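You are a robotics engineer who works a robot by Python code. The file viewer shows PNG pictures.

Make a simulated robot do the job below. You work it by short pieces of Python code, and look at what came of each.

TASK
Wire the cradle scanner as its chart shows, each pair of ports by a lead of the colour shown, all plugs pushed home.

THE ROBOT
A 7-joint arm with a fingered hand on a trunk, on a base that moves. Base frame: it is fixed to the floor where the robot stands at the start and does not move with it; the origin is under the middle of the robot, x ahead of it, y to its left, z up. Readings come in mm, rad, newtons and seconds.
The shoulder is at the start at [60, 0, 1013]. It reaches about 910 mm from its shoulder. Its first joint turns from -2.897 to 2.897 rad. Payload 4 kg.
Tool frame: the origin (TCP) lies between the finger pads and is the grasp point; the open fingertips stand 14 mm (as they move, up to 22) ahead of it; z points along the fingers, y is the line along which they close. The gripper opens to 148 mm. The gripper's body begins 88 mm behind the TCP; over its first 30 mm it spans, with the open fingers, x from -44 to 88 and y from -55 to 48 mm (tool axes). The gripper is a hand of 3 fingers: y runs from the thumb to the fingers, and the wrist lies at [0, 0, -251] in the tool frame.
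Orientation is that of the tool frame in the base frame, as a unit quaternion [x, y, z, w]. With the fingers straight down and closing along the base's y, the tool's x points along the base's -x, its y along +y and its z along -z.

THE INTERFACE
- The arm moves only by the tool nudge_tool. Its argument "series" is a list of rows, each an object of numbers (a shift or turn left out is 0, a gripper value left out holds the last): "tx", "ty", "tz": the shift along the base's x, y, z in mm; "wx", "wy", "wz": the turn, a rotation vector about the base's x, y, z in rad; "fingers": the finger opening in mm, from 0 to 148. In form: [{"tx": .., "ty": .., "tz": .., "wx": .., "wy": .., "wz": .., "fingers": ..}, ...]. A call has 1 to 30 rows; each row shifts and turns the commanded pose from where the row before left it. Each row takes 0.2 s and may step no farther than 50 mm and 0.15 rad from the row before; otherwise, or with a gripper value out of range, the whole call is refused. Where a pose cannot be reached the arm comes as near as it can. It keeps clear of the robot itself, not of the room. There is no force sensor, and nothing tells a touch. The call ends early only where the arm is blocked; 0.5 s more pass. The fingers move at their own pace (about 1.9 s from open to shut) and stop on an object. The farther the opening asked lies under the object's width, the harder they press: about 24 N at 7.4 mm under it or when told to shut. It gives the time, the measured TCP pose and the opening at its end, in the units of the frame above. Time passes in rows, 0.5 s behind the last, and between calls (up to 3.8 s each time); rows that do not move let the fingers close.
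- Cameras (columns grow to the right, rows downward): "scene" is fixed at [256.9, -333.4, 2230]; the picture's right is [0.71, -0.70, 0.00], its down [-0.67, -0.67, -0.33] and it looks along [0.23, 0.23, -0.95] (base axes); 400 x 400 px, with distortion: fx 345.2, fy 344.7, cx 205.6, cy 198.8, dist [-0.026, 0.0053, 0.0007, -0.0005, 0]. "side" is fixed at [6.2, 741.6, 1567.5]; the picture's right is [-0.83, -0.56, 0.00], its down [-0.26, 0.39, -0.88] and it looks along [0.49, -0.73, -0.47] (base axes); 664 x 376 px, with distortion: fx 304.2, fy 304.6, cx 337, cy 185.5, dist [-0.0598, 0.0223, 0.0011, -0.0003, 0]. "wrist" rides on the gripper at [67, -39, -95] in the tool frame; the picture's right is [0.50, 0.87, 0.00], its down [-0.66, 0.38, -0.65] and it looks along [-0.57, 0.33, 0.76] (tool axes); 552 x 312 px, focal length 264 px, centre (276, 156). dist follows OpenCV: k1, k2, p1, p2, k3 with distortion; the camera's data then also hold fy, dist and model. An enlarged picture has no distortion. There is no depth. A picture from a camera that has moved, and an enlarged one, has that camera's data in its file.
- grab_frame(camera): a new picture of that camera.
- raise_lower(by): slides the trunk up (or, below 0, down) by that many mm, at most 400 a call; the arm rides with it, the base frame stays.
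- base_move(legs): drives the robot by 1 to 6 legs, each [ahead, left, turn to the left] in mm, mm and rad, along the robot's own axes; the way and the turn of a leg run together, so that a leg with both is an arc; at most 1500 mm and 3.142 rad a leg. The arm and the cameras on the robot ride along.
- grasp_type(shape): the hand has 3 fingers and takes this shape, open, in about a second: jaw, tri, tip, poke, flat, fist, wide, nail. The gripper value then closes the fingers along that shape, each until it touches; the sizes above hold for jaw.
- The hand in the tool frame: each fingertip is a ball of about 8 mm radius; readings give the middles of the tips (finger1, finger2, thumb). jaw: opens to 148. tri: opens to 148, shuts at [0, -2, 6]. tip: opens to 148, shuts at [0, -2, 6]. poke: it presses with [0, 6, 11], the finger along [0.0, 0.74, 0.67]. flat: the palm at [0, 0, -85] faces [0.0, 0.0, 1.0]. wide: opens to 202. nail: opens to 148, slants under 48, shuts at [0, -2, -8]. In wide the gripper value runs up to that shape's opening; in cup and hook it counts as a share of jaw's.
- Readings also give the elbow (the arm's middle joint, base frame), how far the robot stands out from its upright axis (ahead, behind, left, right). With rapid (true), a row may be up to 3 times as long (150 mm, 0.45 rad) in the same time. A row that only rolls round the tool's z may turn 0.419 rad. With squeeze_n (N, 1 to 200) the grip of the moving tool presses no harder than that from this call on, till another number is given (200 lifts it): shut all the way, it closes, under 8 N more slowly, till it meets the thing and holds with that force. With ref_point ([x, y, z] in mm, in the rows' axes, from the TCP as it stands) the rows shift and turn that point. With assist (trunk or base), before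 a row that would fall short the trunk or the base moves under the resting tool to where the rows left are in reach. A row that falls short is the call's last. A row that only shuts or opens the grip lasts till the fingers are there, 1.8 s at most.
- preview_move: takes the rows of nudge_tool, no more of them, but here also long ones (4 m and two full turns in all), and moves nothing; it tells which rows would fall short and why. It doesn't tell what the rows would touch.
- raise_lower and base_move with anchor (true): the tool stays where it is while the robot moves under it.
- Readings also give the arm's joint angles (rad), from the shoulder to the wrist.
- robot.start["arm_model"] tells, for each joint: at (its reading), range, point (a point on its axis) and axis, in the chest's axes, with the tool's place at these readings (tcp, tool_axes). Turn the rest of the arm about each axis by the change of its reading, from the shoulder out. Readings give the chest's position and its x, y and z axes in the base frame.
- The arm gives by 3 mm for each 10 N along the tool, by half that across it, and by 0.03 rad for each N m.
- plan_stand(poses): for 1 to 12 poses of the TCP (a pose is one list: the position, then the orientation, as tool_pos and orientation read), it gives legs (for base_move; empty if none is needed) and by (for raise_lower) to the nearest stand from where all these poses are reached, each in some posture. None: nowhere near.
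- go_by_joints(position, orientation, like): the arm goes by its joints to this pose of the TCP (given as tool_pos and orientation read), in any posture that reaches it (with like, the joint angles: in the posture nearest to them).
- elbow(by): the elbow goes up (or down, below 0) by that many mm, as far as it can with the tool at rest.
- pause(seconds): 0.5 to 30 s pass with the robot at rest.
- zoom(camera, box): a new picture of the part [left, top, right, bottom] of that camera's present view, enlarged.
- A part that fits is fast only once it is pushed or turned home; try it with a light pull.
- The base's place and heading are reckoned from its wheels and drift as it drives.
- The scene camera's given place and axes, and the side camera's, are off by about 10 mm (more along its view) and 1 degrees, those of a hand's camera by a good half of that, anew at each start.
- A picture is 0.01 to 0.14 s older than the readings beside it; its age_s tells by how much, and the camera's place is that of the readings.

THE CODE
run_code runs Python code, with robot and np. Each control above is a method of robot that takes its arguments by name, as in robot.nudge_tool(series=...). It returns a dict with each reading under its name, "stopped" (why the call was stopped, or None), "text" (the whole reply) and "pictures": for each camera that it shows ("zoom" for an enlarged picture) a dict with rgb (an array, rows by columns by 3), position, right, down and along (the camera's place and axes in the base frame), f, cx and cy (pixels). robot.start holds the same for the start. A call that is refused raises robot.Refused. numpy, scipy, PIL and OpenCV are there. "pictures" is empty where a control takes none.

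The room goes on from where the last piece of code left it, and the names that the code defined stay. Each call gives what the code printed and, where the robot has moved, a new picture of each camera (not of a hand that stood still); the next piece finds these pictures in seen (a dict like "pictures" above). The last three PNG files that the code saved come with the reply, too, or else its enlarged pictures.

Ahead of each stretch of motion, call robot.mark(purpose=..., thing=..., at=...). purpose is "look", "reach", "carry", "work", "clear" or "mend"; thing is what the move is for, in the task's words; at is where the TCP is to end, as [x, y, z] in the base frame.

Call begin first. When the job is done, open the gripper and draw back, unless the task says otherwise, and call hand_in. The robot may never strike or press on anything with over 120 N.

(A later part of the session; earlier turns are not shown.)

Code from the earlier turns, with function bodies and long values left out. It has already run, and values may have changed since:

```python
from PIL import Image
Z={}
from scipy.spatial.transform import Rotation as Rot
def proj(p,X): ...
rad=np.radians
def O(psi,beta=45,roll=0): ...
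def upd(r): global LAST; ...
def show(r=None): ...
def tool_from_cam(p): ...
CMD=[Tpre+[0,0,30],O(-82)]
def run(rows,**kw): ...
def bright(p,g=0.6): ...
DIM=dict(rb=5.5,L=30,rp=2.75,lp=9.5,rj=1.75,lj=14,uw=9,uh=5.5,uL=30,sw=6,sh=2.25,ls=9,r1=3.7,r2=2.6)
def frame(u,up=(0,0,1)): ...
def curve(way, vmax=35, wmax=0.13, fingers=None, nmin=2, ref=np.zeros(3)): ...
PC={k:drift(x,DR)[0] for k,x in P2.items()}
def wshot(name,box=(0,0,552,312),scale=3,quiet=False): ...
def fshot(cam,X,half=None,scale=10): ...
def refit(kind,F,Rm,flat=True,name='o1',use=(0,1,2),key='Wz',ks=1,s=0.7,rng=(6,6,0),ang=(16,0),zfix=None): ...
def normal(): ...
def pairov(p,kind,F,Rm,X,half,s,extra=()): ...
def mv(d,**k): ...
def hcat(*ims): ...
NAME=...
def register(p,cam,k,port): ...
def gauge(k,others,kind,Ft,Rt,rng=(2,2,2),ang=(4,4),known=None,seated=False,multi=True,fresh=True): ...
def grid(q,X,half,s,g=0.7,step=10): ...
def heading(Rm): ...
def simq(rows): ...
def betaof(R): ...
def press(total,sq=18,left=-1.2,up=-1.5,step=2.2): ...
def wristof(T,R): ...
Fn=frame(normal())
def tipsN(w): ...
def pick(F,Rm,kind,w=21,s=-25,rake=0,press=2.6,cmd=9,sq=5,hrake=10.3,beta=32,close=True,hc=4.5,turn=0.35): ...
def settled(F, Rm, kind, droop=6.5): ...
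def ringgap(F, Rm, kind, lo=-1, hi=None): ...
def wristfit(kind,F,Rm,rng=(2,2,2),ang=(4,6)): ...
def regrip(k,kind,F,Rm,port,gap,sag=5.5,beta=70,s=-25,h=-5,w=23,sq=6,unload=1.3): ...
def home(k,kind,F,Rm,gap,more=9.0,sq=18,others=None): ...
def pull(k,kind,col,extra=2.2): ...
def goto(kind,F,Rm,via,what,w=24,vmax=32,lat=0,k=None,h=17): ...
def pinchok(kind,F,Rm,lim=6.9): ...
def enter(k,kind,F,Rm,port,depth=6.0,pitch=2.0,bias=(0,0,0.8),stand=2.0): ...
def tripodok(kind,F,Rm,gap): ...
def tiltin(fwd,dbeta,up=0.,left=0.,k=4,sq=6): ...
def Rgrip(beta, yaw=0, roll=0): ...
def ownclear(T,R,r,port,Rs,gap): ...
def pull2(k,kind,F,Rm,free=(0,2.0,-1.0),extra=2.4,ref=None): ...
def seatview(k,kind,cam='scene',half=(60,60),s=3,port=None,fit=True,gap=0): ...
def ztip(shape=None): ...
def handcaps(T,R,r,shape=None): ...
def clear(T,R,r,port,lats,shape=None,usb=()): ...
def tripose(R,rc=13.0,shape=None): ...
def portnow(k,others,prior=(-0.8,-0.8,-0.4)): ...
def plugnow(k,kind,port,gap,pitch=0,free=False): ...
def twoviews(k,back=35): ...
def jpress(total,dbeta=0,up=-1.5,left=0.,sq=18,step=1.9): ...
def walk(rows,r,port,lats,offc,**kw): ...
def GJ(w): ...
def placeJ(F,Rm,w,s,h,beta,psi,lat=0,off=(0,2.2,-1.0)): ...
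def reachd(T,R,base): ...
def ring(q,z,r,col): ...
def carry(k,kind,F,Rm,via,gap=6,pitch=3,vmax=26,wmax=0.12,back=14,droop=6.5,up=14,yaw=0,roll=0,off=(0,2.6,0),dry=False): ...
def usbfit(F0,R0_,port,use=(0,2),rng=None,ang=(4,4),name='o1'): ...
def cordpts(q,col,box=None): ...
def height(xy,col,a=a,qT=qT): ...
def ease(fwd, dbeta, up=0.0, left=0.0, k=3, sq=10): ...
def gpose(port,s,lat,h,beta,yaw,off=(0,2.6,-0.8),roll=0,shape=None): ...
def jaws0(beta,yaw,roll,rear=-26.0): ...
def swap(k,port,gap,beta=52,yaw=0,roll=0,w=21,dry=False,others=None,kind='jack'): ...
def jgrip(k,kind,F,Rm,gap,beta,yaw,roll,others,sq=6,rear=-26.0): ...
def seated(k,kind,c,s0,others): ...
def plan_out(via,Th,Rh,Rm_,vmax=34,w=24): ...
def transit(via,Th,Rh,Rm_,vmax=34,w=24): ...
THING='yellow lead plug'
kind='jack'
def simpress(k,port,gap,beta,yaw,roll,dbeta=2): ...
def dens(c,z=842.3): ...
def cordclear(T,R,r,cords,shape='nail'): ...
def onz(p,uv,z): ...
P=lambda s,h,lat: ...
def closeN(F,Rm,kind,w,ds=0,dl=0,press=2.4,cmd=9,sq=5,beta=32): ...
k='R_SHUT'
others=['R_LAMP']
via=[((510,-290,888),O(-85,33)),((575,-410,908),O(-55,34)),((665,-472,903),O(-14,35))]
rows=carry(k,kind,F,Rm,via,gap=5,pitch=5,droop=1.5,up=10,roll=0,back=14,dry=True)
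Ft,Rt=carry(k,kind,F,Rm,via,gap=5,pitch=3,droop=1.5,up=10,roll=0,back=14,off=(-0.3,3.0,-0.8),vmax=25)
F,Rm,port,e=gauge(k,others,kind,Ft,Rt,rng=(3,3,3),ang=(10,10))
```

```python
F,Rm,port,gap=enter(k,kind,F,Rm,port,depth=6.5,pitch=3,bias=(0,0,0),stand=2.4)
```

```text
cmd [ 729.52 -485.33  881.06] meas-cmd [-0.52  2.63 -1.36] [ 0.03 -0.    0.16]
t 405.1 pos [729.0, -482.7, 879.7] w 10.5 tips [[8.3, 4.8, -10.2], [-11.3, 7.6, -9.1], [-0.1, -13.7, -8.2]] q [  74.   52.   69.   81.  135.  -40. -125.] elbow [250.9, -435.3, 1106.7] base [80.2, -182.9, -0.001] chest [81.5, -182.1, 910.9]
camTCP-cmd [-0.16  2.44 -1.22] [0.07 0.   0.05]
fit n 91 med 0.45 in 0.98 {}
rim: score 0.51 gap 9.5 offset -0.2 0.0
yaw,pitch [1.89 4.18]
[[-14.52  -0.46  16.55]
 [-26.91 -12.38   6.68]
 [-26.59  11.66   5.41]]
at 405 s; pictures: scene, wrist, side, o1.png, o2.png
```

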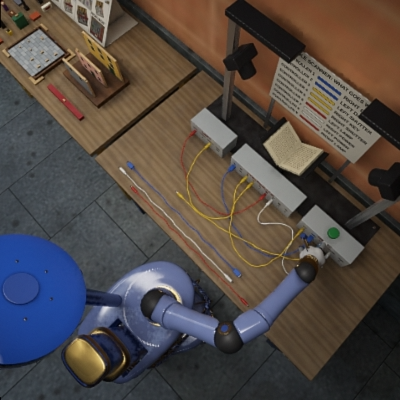

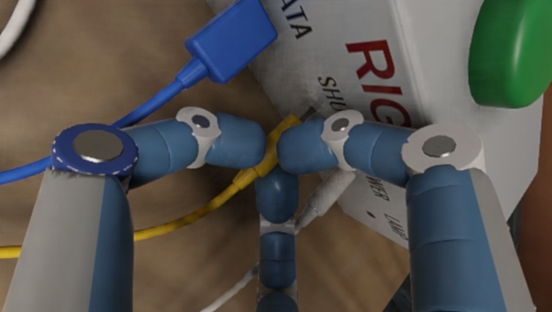

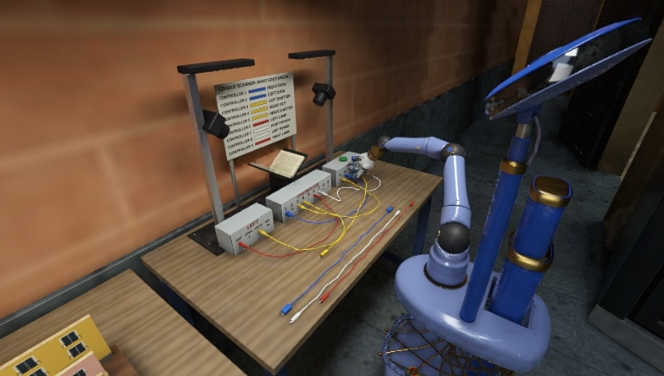

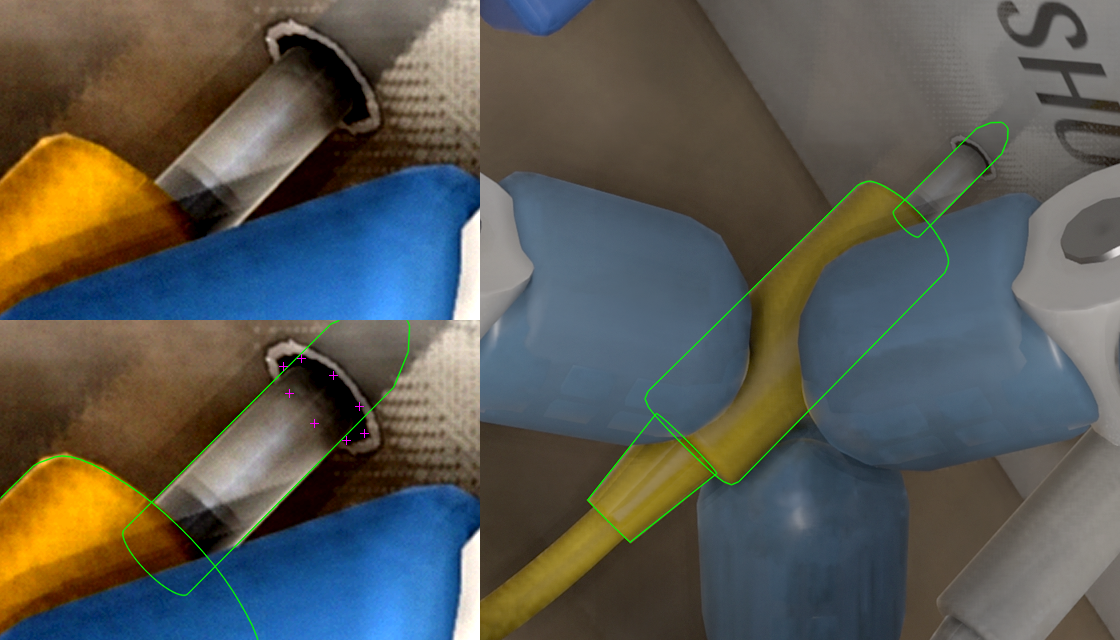

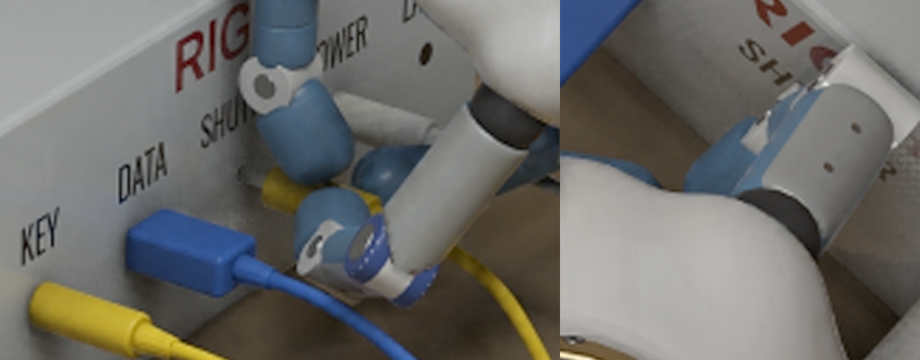

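```python
ease(2.8,2,up=2.0,k=3)
wshot('Wz',(160,60,400,220),6)
F,Rm,port,gap=wristfit(kind,F+normal()*2.0,Rm,rng=(3,2,2),ang=(5,6))
twoviews(k)
T,R=tool_from_cam(Z['Wz'])
for r_ in (13.5,17,19): print(clear(T,R,r_,port,[45.6,-45.6],shape='nail',usb=(45.6,)))
for a in ((48,0,0),(50,0,0),(52,0,0)):
    s0=jaws0(*a); T_,R_=gpose(port,s0,0,0,a[0],a[1],off=(0,0,0),roll=a[2],shape='jaw'); rr=tripose(R_,shape='jaw')[1]
    print(a,clear(T_,R_,rr,port,[45.6,-45.6],shape='jaw',usb=(45.6,)),clear(T_-normal()*8,R_,18.5,port,[45.6,-45.6],shape='jaw',usb=(45.6,)))
    simpress(k,port,gap,*a)
```

```text
cmd [ 732.24 -485.37  883.42] meas-cmd [-0.04  2.37 -1.62] [-0.25  0.04 -0.03]
t 406.2 pos [732.2, -483.0, 881.8] w 9.8 tips [[9.2, 4.5, -9.4], [-11.3, 6.6, -8.0], [0.2, -14.2, -8.2]] q [  74.   52.   70.   83.  134.  -38. -124.] elbow [249.2, -435.3, 1109.8] base [80.3, -182.9, -0.001] chest [81.5, -182.1, 910.9]
camTCP-cmd [-0.69  3.85 -2.42] [-0.22  0.14 -0.  ]
fit n 95 med 0.46 in 1.0 {}
rim: score 0.47 gap 8.6 offset 0.0 0.4
yaw,pitch [1.15 3.19]
[[-11.88   0.46  16.92]
 [-24.32 -11.5    5.57]
 [-24.51  12.27   5.39]]
{45.6: (5.1, 0.5), -45.6: (3.4, -0.8), 'table': 32.1, 'panel': -3.0}
{45.6: (3.6, -1.9), -45.6: (1.9, -3.1), 'table': 30.9, 'panel': -5.6}
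{45.6: (3.0, -3.2), -45.6: (1.5, -4.6), 'table': 30.3, 'panel': -7.1}
(48, 0, 0) {45.6: (7.8, 4.9), -45.6: (8.4, 4.9), 'table': 27.9, 'panel': 2.8} {45.6: (9.6, 2.9), -45.6: (9.6, 2.9), 'table': 26.5, 'panel': 8.2}
5 9 [[88.0, 46.0, 79.0, 92.0, 139.0, -37.0, -126.0], [84.0, 49.0, 74.0, 93.0, 135.0, -28.0, -124.0]] max step 3.6
    48 0 0 q6 [-28. -28. -27. -27. -27. -26. -26. -25. -24. -24.] steps [0. 1. 1. 1. 1. 1. 0. 1. 1. 0.] [  80.   51.   70.   91.  133.  -24. -123.]
(50, 0, 0) {45.6: (7.9, 3.7), -45.6: (8.4, 3.7), 'table': 27.6, 'panel': 3.7} {45.6: (9.7, 2.0), -45.6: (9.7, 2.0), 'table': 26.0, 'panel': 9.1}
5 9 [[90.0, 46.0, 80.0, 94.0, 138.0, -34.0, -126.0], [85.0, 49.0, 74.0, 95.0, 135.0, -25.0, -124.0]] max step 4.1
    50 0 0 q6 [-25. -24. -24. -24. -24. -23. -23. -22. -21. -21.] steps [0. 1. 1. 1. 1. 1. 0. 1. 1. 0.] [  80.   51.   70.   93.  132.  -21. -122.]
(52, 0, 0) {45.6: (8.1, 1.9), -45.6: (8.5, 1.9), 'table': 27.2, 'panel': 4.5} {45.6: (9.8, 1.0), -45.6: (9.8, 1.0), 'table': 25.6, 'panel': 9.9}
5 9 [[91.0, 46.0, 80.0, 95.0, 138.0, -31.0, -126.0], [86.0, 49.0, 74.0, 97.0, 134.0, -22.0, -124.0]] max step 4.5
    52 0 0 q6 [-21. -21. -21. -21. -20. -20. -19. -19. -18. -17.] steps [0. 1. 1. 1. 1. 1. 0. 1. 1. 0.] [  81.   51.   69.   94.  132.  -17. -122.]
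at 406 s; pictures: scene, wrist, side, o1.png, o2.png
```

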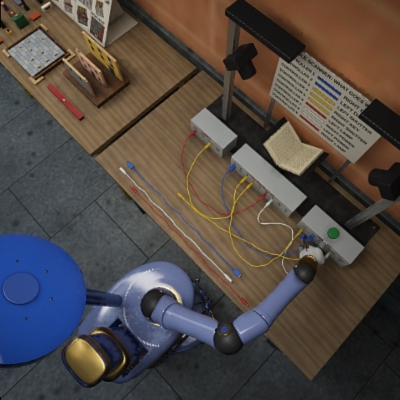

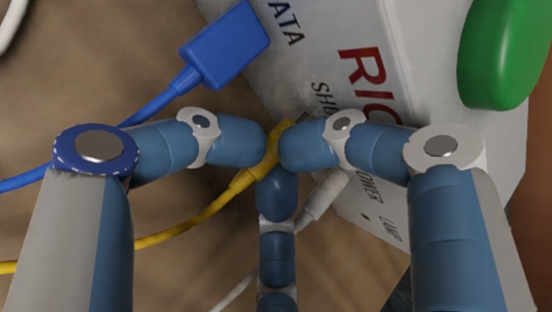

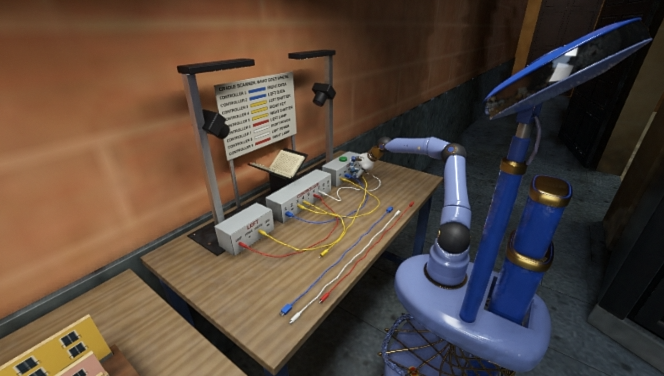

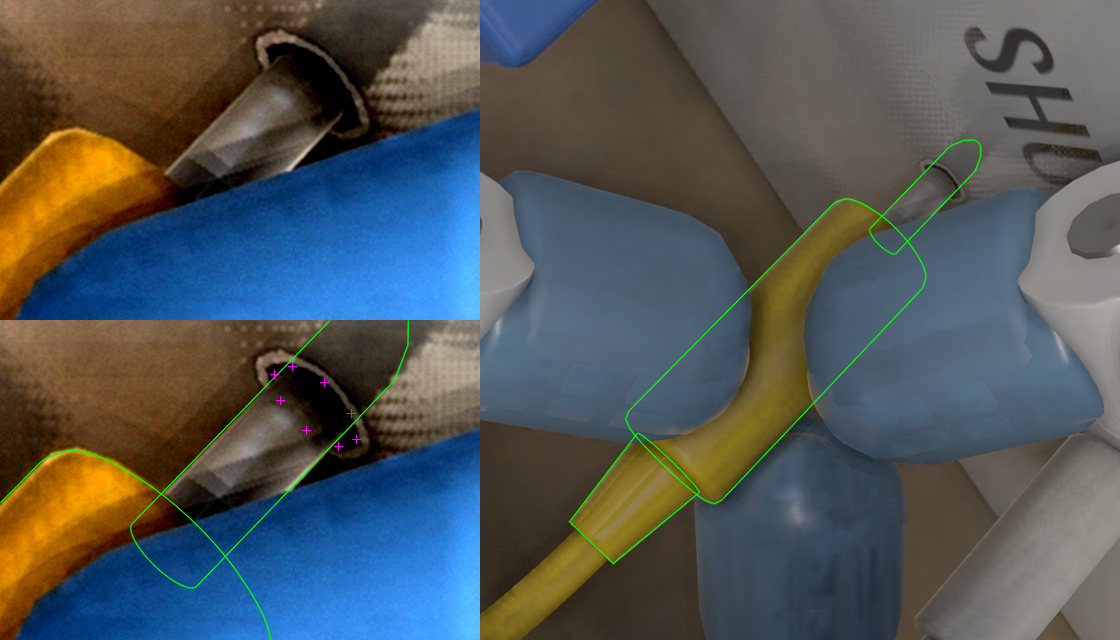

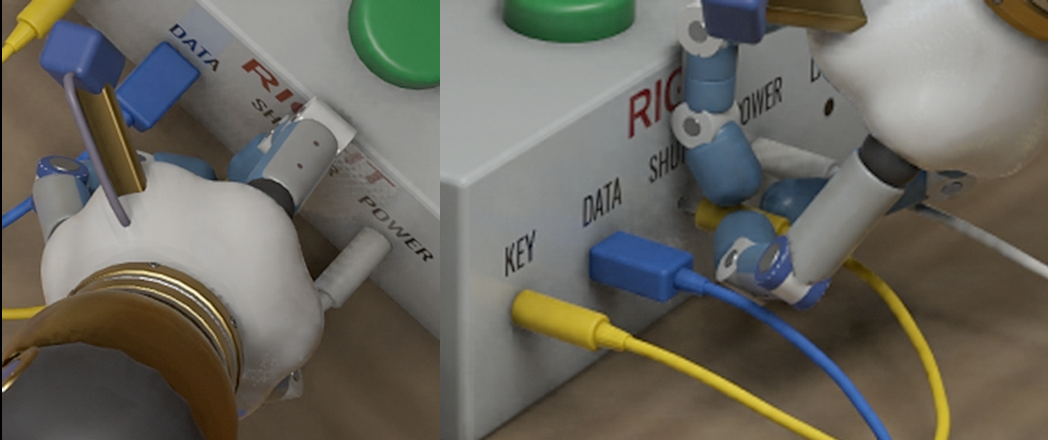

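```python
def swap(k,port,gap,beta=52,yaw=0,roll=0,w=21,dry=False,others=None,kind='jack',wo=22,nmin=9):
    T0,R0=CMD[0].copy(),CMD[1].copy(); s0=jaws0(beta,yaw,roll)
    T2,R2=gpose(port,-74,0,50,beta-4,yaw,roll=roll*0.6,shape='jaw'); zt=R0[:,2]
    rows1=curve([(T0-zt*15-normal()*2,R0),(T2,R2)],vmax=19,wmax=0.1)
    Ta,Ra=gpose(port,s0-gap-15,0,17,beta,yaw,roll=roll,shape='jaw')
    keep=CMD[0],CMD[1]; CMD[0],CMD[1]=T2,R2; rows2=curve([(Ta+[0,0,10]-normal()*9,Ra),(Ta,Ra)],vmax=6,fingers=w,nmin=nmin+1); CMD[0],CMD[1]=keep
    q=simq(rows1+rows2); print(len(rows1),len(rows2),q[[len(rows1)-1,-1]].round(0).tolist(),'max step',np.abs(np.diff(q,axis=0)).max().round(1))
    t=robot.preview_move(series=rows1+rows2)['text']
    if 'every row' not in t: print(t); raise RuntimeError('reach')
    if dry: return rows1,rows2
    robot.mark(purpose='clear',thing=THING+': change to the pressing grip',at=T2.tolist()); run([dict(fingers=wo)]+rows1)
    robot.mark(purpose='reach',thing=THING+' in '+NAME[k],at=gpose(port,s0-gap,0,-2,beta,yaw,roll=roll,shape='jaw')[0].tolist())
    upd(robot.grasp_type(shape='jaw')); run(rows2); show(); wshot('Wz',(160,60,400,220),6)
    pt=portnow(k,others,prior=(-1.8,-0.7,-0.3)); F,Rm=plugnow(k,kind,pt,gap,pitch=5); twoviews(k); return F,Rm,pt
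beta,yaw,roll=49,0,0
r1,r2=swap(k,port,gap,beta=beta,yaw=yaw,roll=roll,dry=True,wo=18)
# clearance while the fingers close again on the way in
T_,R_=gpose(port,-74,0,50,beta-4,yaw,off=(0,0,0),shape='jaw'); print(clear(T_,R_,82,port,[45.6,-45.6,91.3],shape='jaw',usb=(45.6,)))
for i,w_ in enumerate(r2):
    T_=T_+[w_['tx'],w_['ty'],w_['tz']]; R_=Rot.from_rotvec([w_['wx'],w_['wy'],w_['wz']]).as_matrix()@R_
    print(i,clear(T_,R_,max(18.5,82-39*0.2*(i+1)),port,[45.6,-45.6,91.3],shape='jaw',usb=(45.6,)))
```

```text
5 10 [[89.0, 46.0, 80.0, 93.0, 139.0, -36.0, -126.0], [85.0, 49.0, 74.0, 94.0, 135.0, -26.0, -124.0]] max step 3.8
{45.6: (60.0, 30.8), -45.6: (60.0, 30.8), 91.3: (58.4, 27.9), 'table': 54.7, 'panel': 51.8}
0 {45.6: (54.4, 26.7), -45.6: (54.4, 26.7), 91.3: (57.1, 30.7), 'table': 55.4, 'panel': 46.1}
1 {45.6: (47.2, 21.3), -45.6: (47.2, 21.3), 91.3: (54.9, 32.6), 'table': 53.9, 'panel': 39.1}
2 {45.6: (40.5, 17.0), -45.6: (40.5, 17.0), 91.3: (53.9, 34.9), 'table': 52.6, 'panel': 33.0}
3 {45.6: (34.5, 14.3), -45.6: (34.5, 14.3), 91.3: (54.1, 37.3), 'table': 51.4, 'panel': 28.3}
4 {45.6: (29.7, 13.7), -45.6: (29.7, 13.7), 91.3: (55.0, 40.6), 'table': 50.4, 'panel': 25.4}
5 {45.6: (26.3, 14.3), -45.6: (26.3, 14.3), 91.3: (56.9, 44.8), 'table': 49.5, 'panel': 24.8}
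6 {45.6: (25.1, 16.4), -45.6: (25.1, 16.4), 91.3: (59.5, 49.6), 'table': 48.7, 'panel': 26.6}
7 {45.6: (26.1, 19.0), -45.6: (26.1, 19.0), 91.3: (62.1, 51.4), 'table': 48.0, 'panel': 28.4}
8 {45.6: (23.2, 16.6), -45.6: (23.2, 16.6), 91.3: (60.3, 49.1), 'table': 45.0, 'panel': 25.9}
9 {45.6: (21.6, 15.0), -45.6: (21.6, 15.0), 91.3: (59.2, 47.8), 'table': 43.2, 'panel': 24.2}
at 406 s; pictures: scene, wrist, side
```

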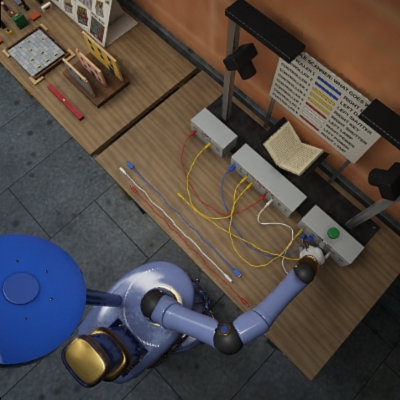

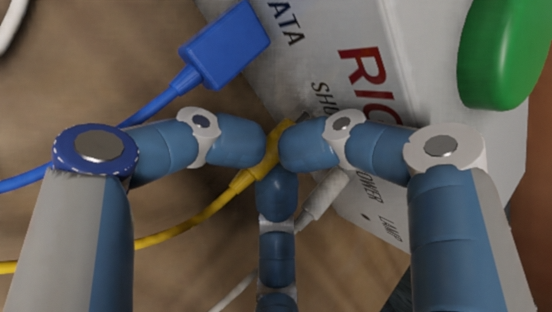

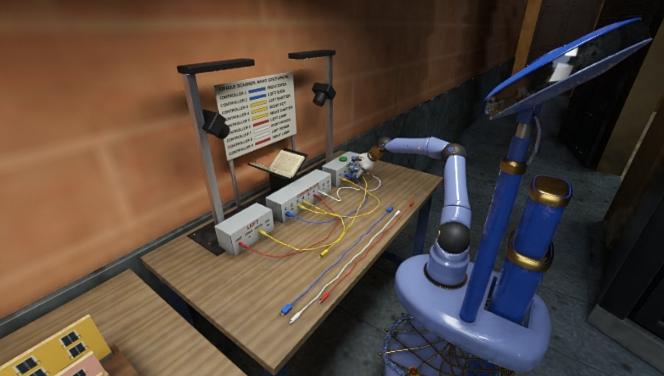

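```python
F,Rm,port=swap(k,port,gap,beta=beta,yaw=yaw,roll=roll,others=others,kind=kind,wo=18)
```

```text
5 10 [[89.0, 46.0, 80.0, 93.0, 139.0, -36.0, -126.0], [85.0, 49.0, 74.0, 94.0, 135.0, -26.0, -124.0]] max step 3.8
cmd [ 678.82 -482.56  937.08] meas-cmd [ 0.18  3.26 -2.28] [-0.22 -0.13 -0.31]
cmd [ 705.08 -482.98  903.24] meas-cmd [-2.38  3.68 -2.04] [-0.19  0.05 -0.02]
t 412.0 pos [702.7, -479.3, 901.2] w 24.2 tips [[13.5, 7.5, 4.0], [-13.2, 7.0, 4.2], [0.2, -20.4, 5.1]] q [  85.   48.   74.   95.  135.  -26. -123.] elbow [198.6, -433.6, 1128.0] base [80.3, -182.9, -0.001] chest [81.7, -182.0, 911.0]
camTCP-cmd [-2.68  4.42 -1.73] [-0.19  0.18 -0.11]
   R_LAMP q 1.0 grow 0.0 on z [-3.79 -1.38  0.  ] 
shift [-3.56 -1.7  -0.23]
fit n 101 med 0.49 in 0.9 {}
face [-8.18  0.4  -2.01] yaw,pitch [0.53 6.99]
[[-25.91   3.8   36.65]
 [-43.34  -9.    20.98]
 [-43.98  21.42  18.77]]
at 412 s; pictures: scene, wrist, side, o1.png, o2.png
```

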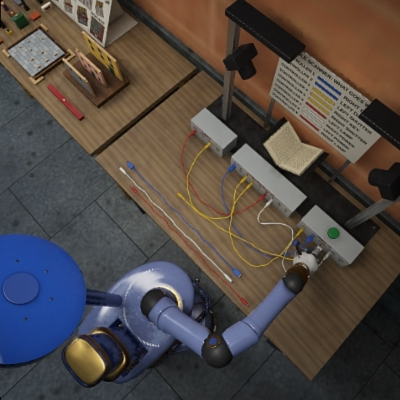

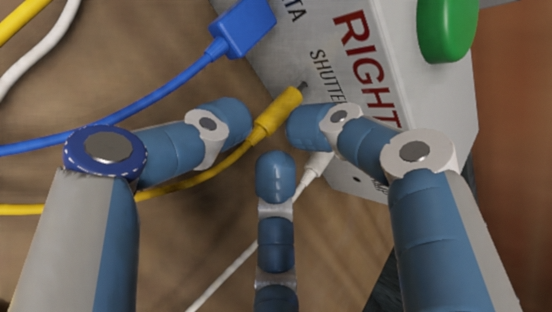

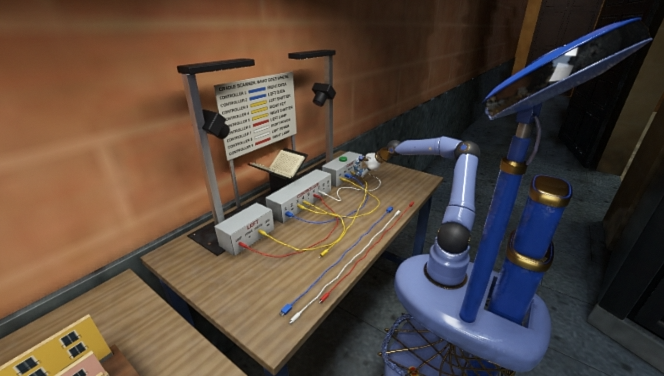

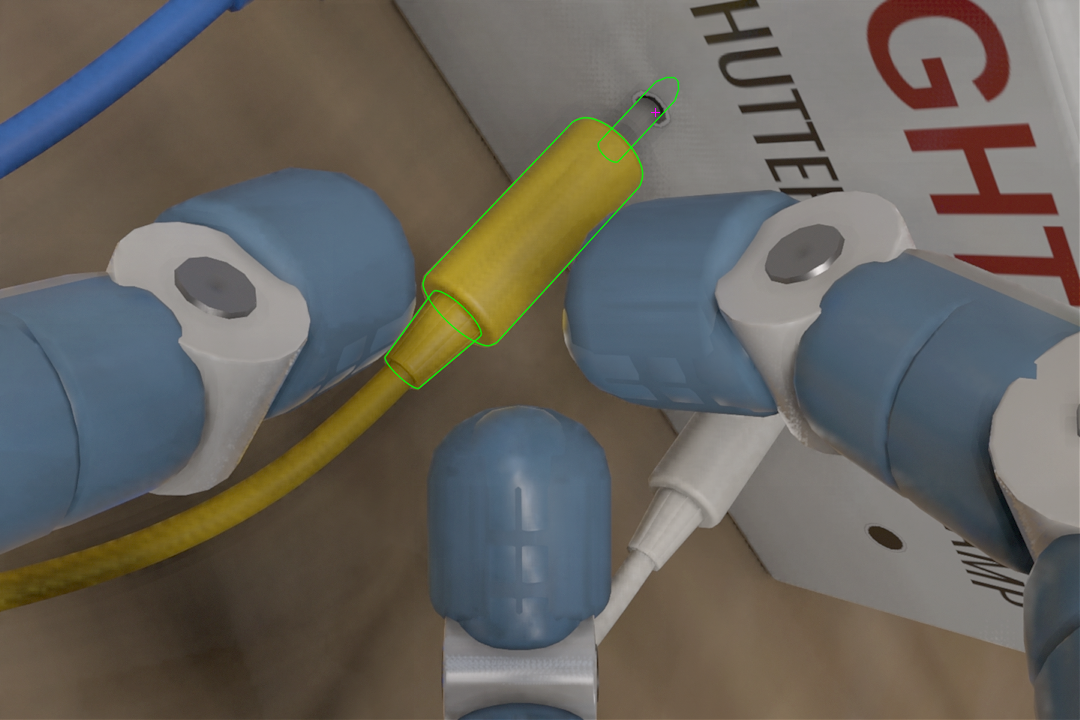

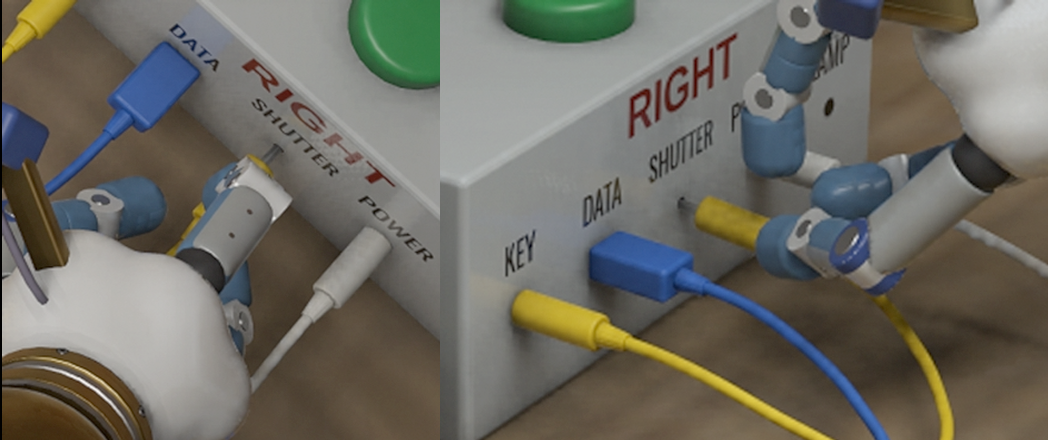

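```python
F,Rm,port,gap=jgrip(k,kind,F+np.array([0,0.4,0.5]),Rm,8.5,beta,yaw,roll,others)
```

```text
cmd [ 723.13 -486.05  886.26] meas-cmd [-1.93  3.65 -0.06] [-0.19  0.05 -0.02]
t 414.6 pos [721.2, -482.4, 886.2] w 11.5 tips [[14.7, 8.1, 4.9], [-10.5, 6.2, 6.6], [-0.3, -13.1, 6.0]] q [  81.   50.   71.   92.  133.  -25. -123.] elbow [214.8, -439.2, 1118.5] base [80.3, -182.9, -0.001] chest [81.6, -182.0, 911.0]
camTCP-cmd [-1.64  2.8  -0.31] [-0.21  0.16 -0.06]
fit n 105 med 0.06 in 0.94 {}
rim: score 0.42 gap 9.2 offset 0.0 -0.4
yaw,pitch [ 1.01 -3.44]
[[ -9.88  -0.68  14.55]
 [-22.67 -11.44  -4.48]
 [-23.24  10.38  -4.81]]
at 415 s; pictures: scene, wrist, side, o1.png, o2.png
```

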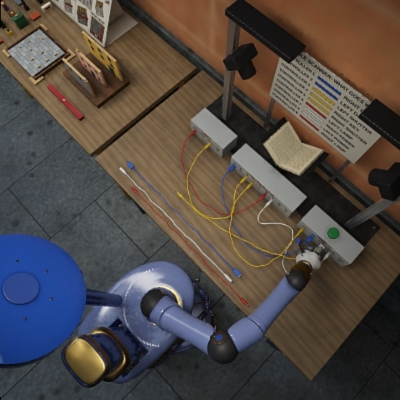

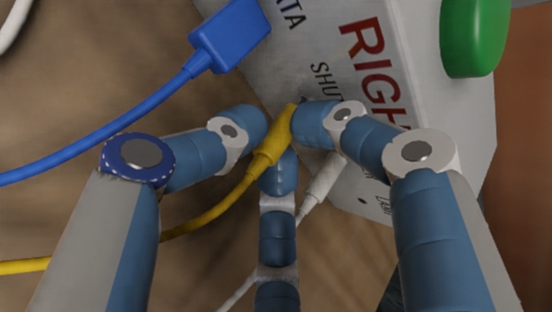

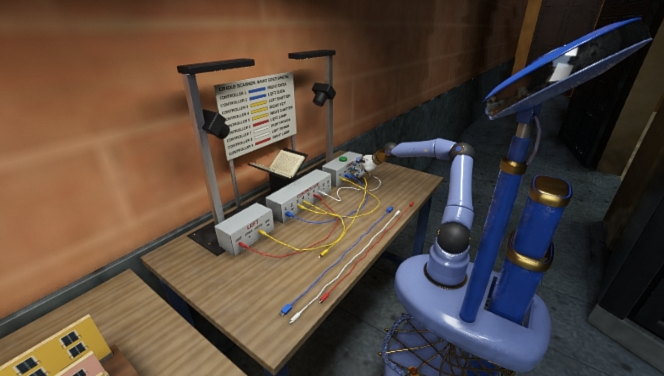

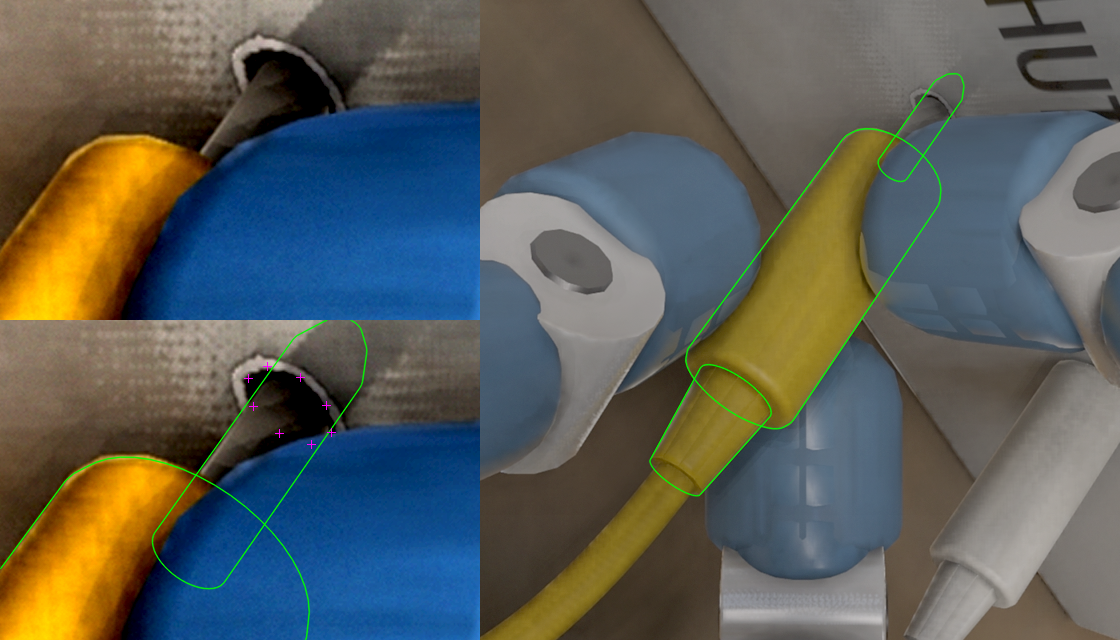

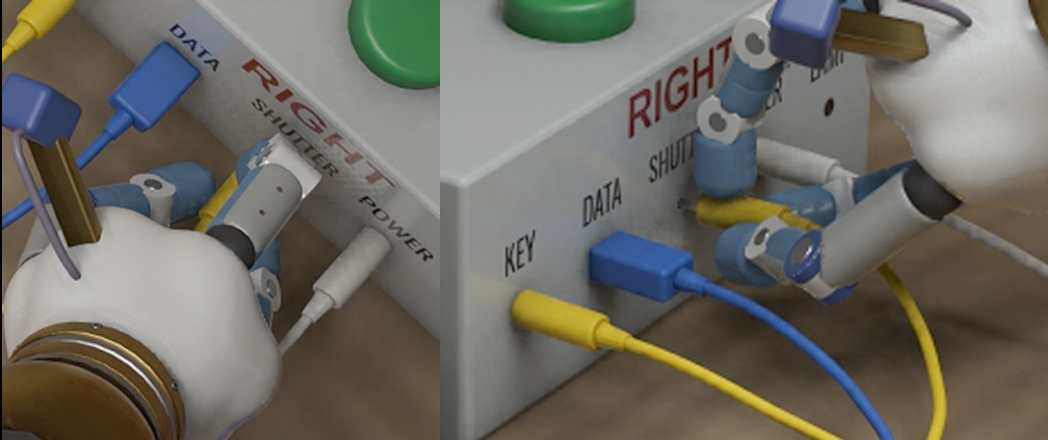

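```python
c=tripose(Rgrip(beta,yaw,roll))[0]; s0=jaws0(beta,yaw,roll)
jpress(9.0+6.8,dbeta=3,up=-1.8,left=0.4,sq=17,step=2.3)
F,Rm=seated(k,kind,c,s0,others)
```

```text
cmd [ 738.47 -485.9   884.41] meas-cmd [-9.67  1.3   0.79] [-0.33 -0.17 -0.08]
t 416.4 pos [728.8, -484.6, 885.2] w 13.7 tips [[11.5, 6.1, 3.7], [-10.1, 2.6, 4.1], [-0.6, -12.9, 5.0]] q [  80.   50.   69.   93.  133.  -20. -123.] elbow [220.8, -440.2, 1116.3] base [80.1, -182.9, -0.003] chest [79.0, -180.0, 911.6]
camTCP-cmd [-8.54  2.23  2.33] [-0.42 -0.21 -0.2 ]
fit n 97 med 0.07 in 0.94 {}
   R_LAMP q 1.0 grow 0.02 on z [-1.07 -2.95  0.  ] 
shift [-1.84 -1.26  0.94]
face [-5.16 -0.02 -0.04] yaw,pitch [-0.56 -4.22]
[[-10.66  -1.07  13.59]
 [-21.59  -9.03  -3.62]
 [-20.68   9.14  -3.86]]
at 416 s; pictures: scene, wrist, side, o1.png, o3.png
```

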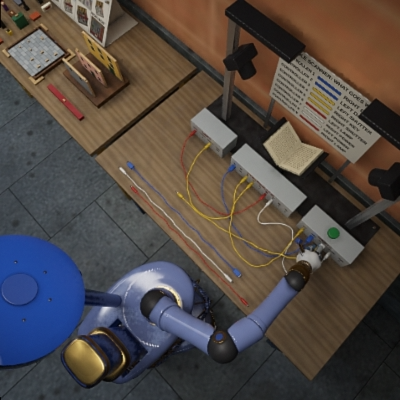

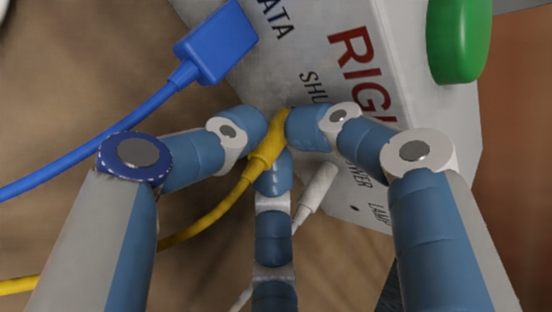

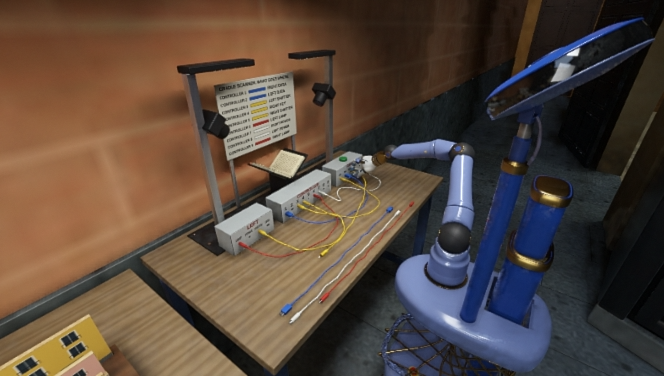

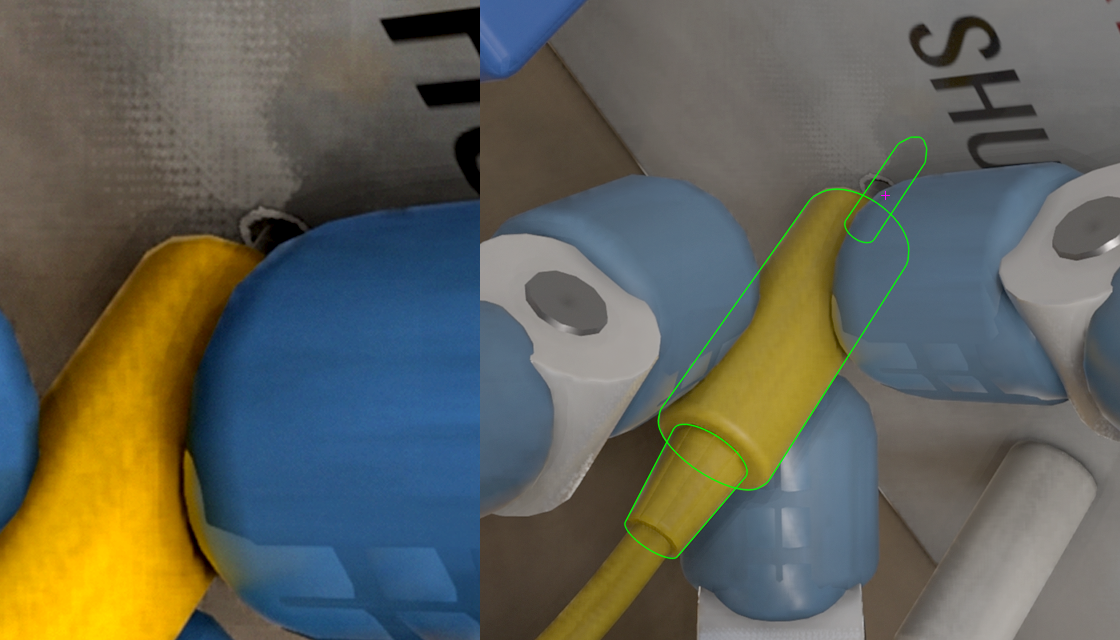

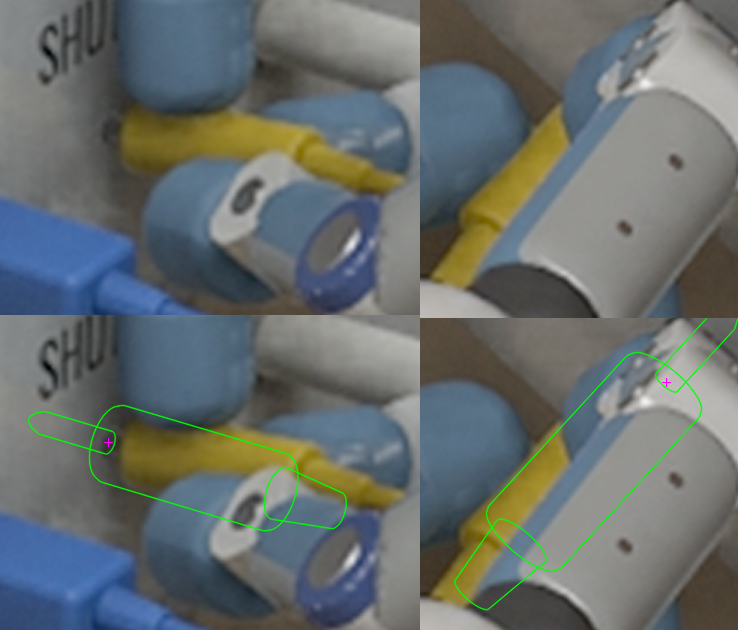

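```python
a=register(fshot('side',PC[k]-normal()*22),'side',k,PC[k]); b=register(fshot('scene',PC[k]-normal()*25),'scene',k,PC[k])
ia,ba=grid(a,PC[k]-normal()*28,(90,50),5.5); ib,bb=grid(b,PC[k]-normal()*28,(60,60),4.58)
Image.fromarray(hcat(ia,ib)).save('o1.png')
for s_ in (-5,-35,-45): print(s_,proj(a,PC[k]+normal()*s_),proj(b,PC[k]+normal()*s_))
print(DIM)
```

```text
-5 [308.12 178.88] [225.28 163.27]
-35 [356.88 193.43] [176.65 216.24]
-45 [373.34 198.34] [160.34 234.02]
{'rb': 5.95, 'L': 30, 'rp': 2.75, 'lp': 9.0, 'rj': 1.75, 'lj': 14, 'uw': 8.5, 'uh': 5.5, 'uL': 29.6, 'sw': 6, 'sh': 2.3, 'ls': 9.0, 'r1': 3.96, 'r2': 2.75, 'ur': 1.4}
at 416 s; pictures: o1.png
```

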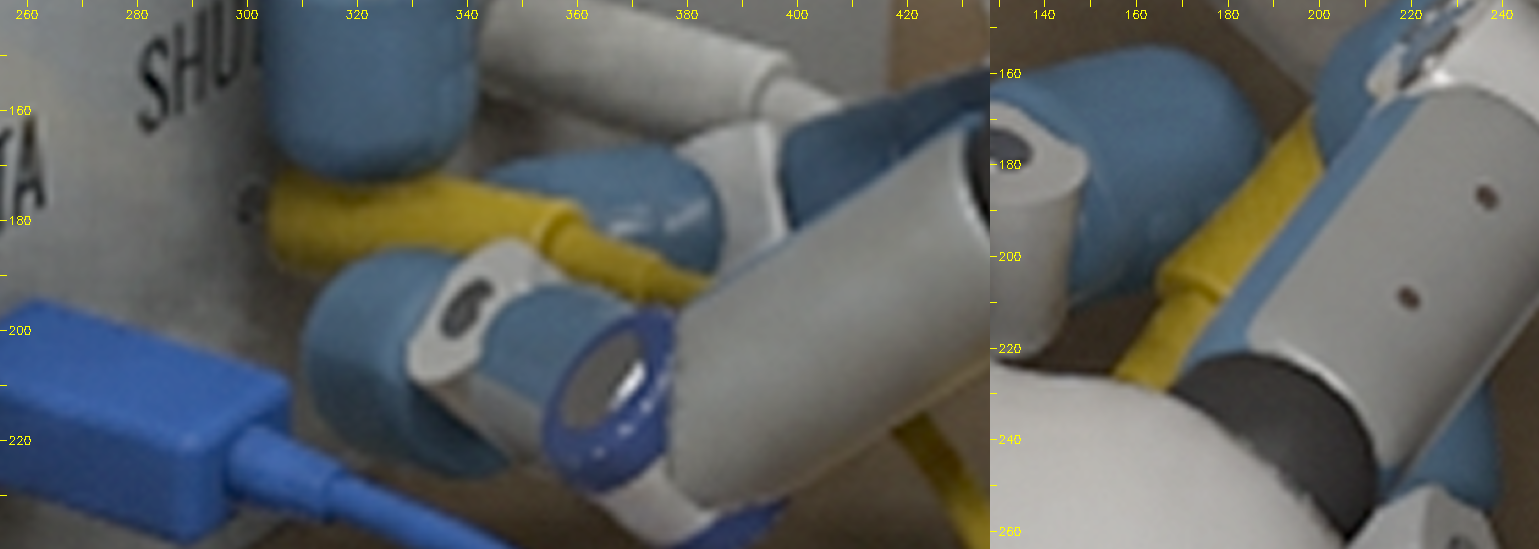

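```python
robot.mark(purpose='work',thing=THING+': level it and press it home in '+NAME[k],at=(CMD[0]+Fn@np.array([1,-1.3,-3.6])).tolist())
run([mv((-3,-0.6,-1.4)),mv((0,-0.7,-1.8)),mv((1.2,0,-0.4)),mv((1.4,0,0)),mv((1.4,0,0))],squeeze_n=17); show()
F,Rm=seated(k,kind,c,s0,others)
```

```text
cmd [ 739.45 -487.21  880.81] meas-cmd [-5.35  3.11  3.29] [-0.26 -0.72 -0.23]
t 417.7 pos [734.1, -484.1, 884.1] w 14.6 tips [[12.7, 7.2, 3.0], [-9.2, 3.8, 4.2], [-0.6, -12.9, 5.0]] q [  80.   51.   68.   92.  133.  -19. -123.] elbow [223.7, -441.8, 1113.9] base [80.3, -182.9, -0.001] chest [80.4, -181.0, 911.8]
camTCP-cmd [-6.05  3.55  4.9 ] [-0.32 -0.66 -0.14]
fit n 101 med 0.05 in 0.98 {}
   R_LAMP q 1.0 grow 0.03 on z [-1.46 -4.41  0.  ] 
shift [-2.56 -1.82  1.42]
face [-0.66  0.9  -0.17] yaw,pitch [-0.54 -1.71]
[[-10.03  -1.69  14.44]
 [-21.03  -9.87  -3.02]
 [-21.04   8.89  -4.32]]
at 418 s; pictures: scene, wrist, side, o1.png, o3.png
```

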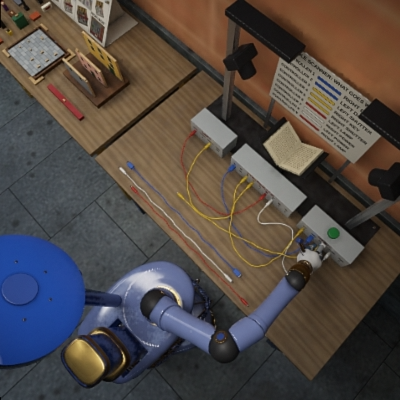

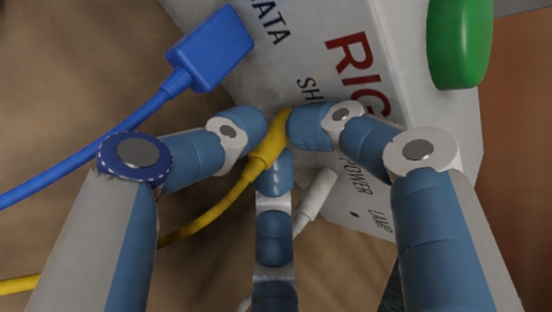

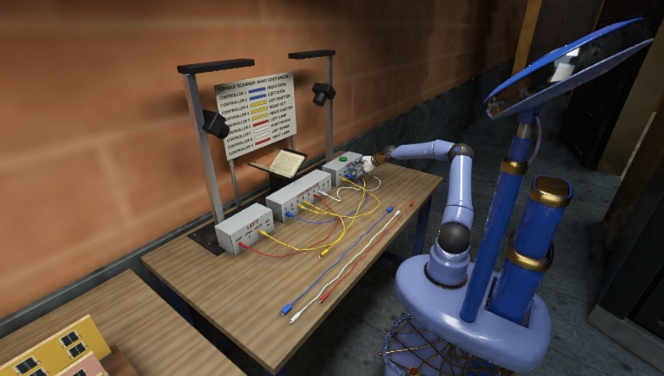

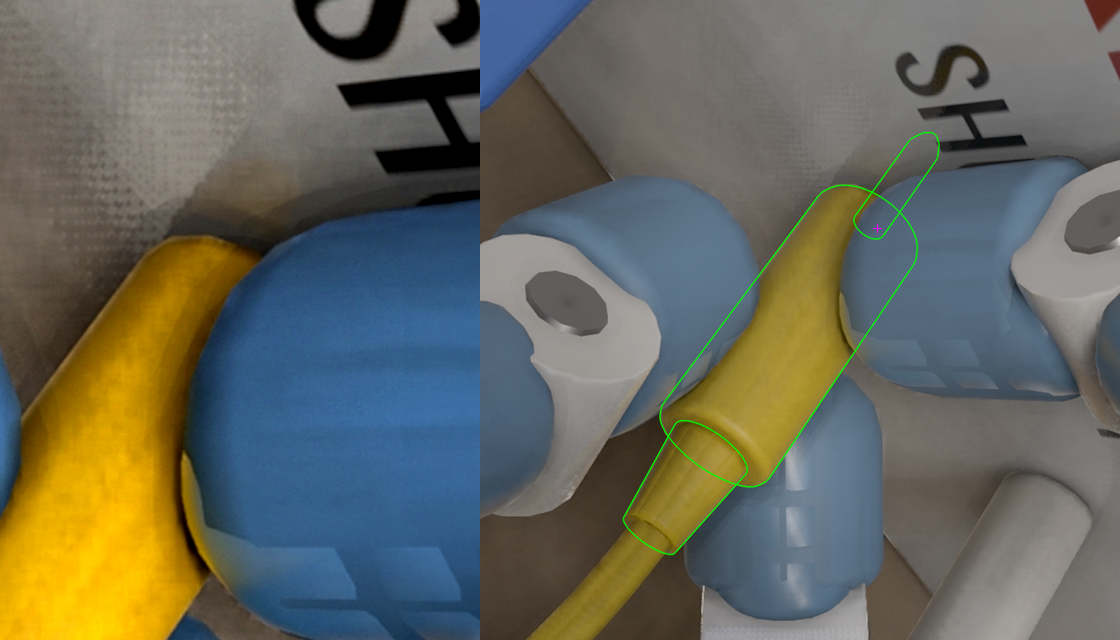

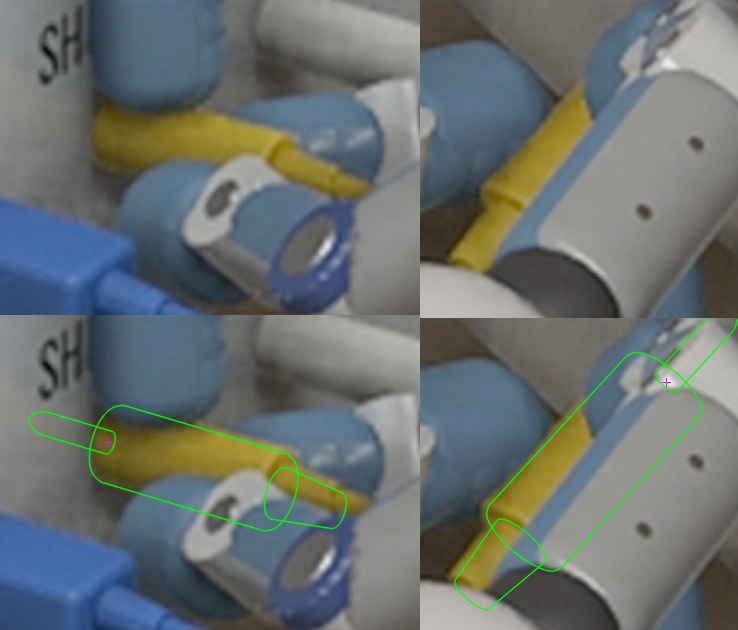

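```python
ims=[]
for kk,kd in (('R_KEY','jack'),('C3','jack'),('C4','jack'),('L_SHUT','jack'),('R_POWER','barrel'),('C6','barrel'),('C7','barrel'),('L_LAMP','barrel')):
    for cam in ('scene','side'):
        try: im=seatview(kk,kd,cam)
        except Exception as ex: print(kk,cam,'hidden')
a=register(fshot('side',PC[k]-normal()*15),'side',k,PC[k]); b=register(fshot('side',PC['R_KEY']-normal()*15),'side','R_KEY',PC['R_KEY'])
Image.fromarray(hcat(pairov(a,'jack',PC[k],Fn,PC[k]-normal()*17,(55,25),6,[[PC[k]]]),pairov(b,'jack',PC['R_KEY'],Fn,PC['R_KEY']-normal()*17,(55,25),6,[[PC['R_KEY']]]))).save('o1.png')
```

```text
fit n 66 med 0.41 in 1.0 {}
R_KEY scene face [-0.45  0.09 -0.02] yaw,pitch [-0.17 -0.37]
fit n 59 med 0.08 in 1.0 {}
R_KEY side face [-0.36 -0.01  0.01] yaw,pitch [-1.65 -0.33]
fit n 77 med 0.33 in 1.0 {}
C3 scene face [ 0.28 -0.22 -0.06] yaw,pitch [ 0.27 -0.42]
fit n 69 med 0.02 in 1.0 {}
C3 side face [-0.    0.04 -0.05] yaw,pitch [-0.7  -0.73]
fit n 76 med 0.41 in 1.0 {}
C4 scene face [ 0.44 -0.12 -0.04] yaw,pitch [-0.   -0.37]
fit n 68 med 0.02 in 1.0 {}
C4 side face [ 0.02  0.02 -0.04] yaw,pitch [-0.97 -0.6 ]
fit n 73 med 0.05 in 1.0 {}
L_SHUT scene face [0.29 0.15 0.04] yaw,pitch [-0.8  -0.34]
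fit n 75 med 0.02 in 1.0 {}
L_SHUT side face [ 0.01  0.07 -0.08] yaw,pitch [-1.58 -0.45]
fit n 80 med 0.04 in 0.99 {}
R_POWER scene face [ 0.12  0.15 -0.04] yaw,pitch [ 0.52 -1.33]
fit n 23 med 0.03 in 1.0 {}
R_POWER side face [-0.24  0.04 -0.07] yaw,pitch [-1.63 -0.01]
fit n 76 med 0.07 in 1.0 {}
C6 scene face [ 0.53 -0.08 -0.03] yaw,pitch [ 0.71 -0.33]
fit n 65 med 0.06 in 1.0 {}
C6 side face [ 0.47 -0.05  0.06] yaw,pitch [-0.07 -0.2 ]
fit n 76 med 0.28 in 1.0 {}
C7 scene face [-0.07 -0.15 -0.03] yaw,pitch [ 1.66 -0.98]
fit n 63 med 0.4 in 0.95 {}
C7 side face [ 0.24 -0.02  0.02] yaw,pitch [-0.82 -0.4 ]
fit n 70 med 0.04 in 1.0 {}
L_LAMP scene face [ 0.29 -0.47 -0.21] yaw,pitch [ 3.35 -0.2 ]
fit n 79 med 0.04 in 1.0 {}
L_LAMP side face [-0.37 -0.14  0.08] yaw,pitch [2.37 0.12]
at 418 s; pictures: o1.png
```

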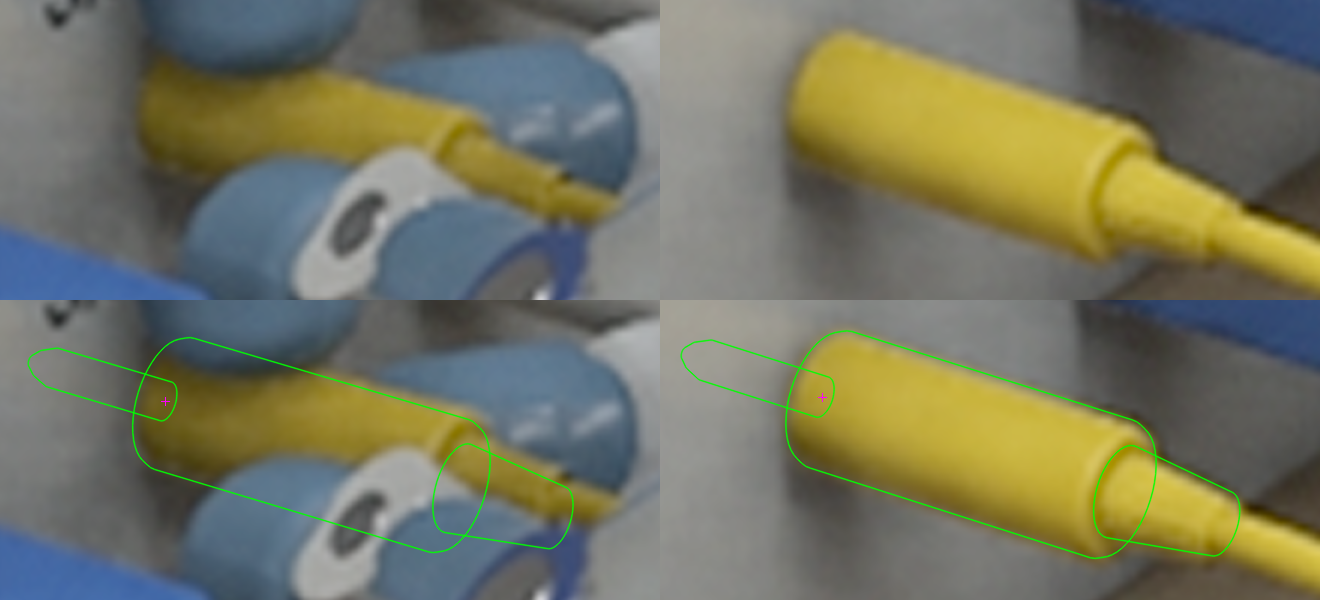

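```python
T,R=tool_from_cam(Z['Wz']); pt=F+Rm[:,0]*0.5
print(betaof(R),clear(T,R,13.5,pt,[45.6,-45.6],shape='jaw',usb=(45.6,)))
twoviews(k,back=30)
a=fshot('side',PC[k]+[-20,0,15],half=(14,12),scale=30); Image.fromarray(bright(a,0.7)['rgb']).save('o1.png')
```

```text
52.6598700045512 {45.6: (7.0, 0.9), -45.6: (5.3, 0.3), 'table': 28.3, 'panel': 0.1}
at 418 s; pictures: o2.png, o1.png
```

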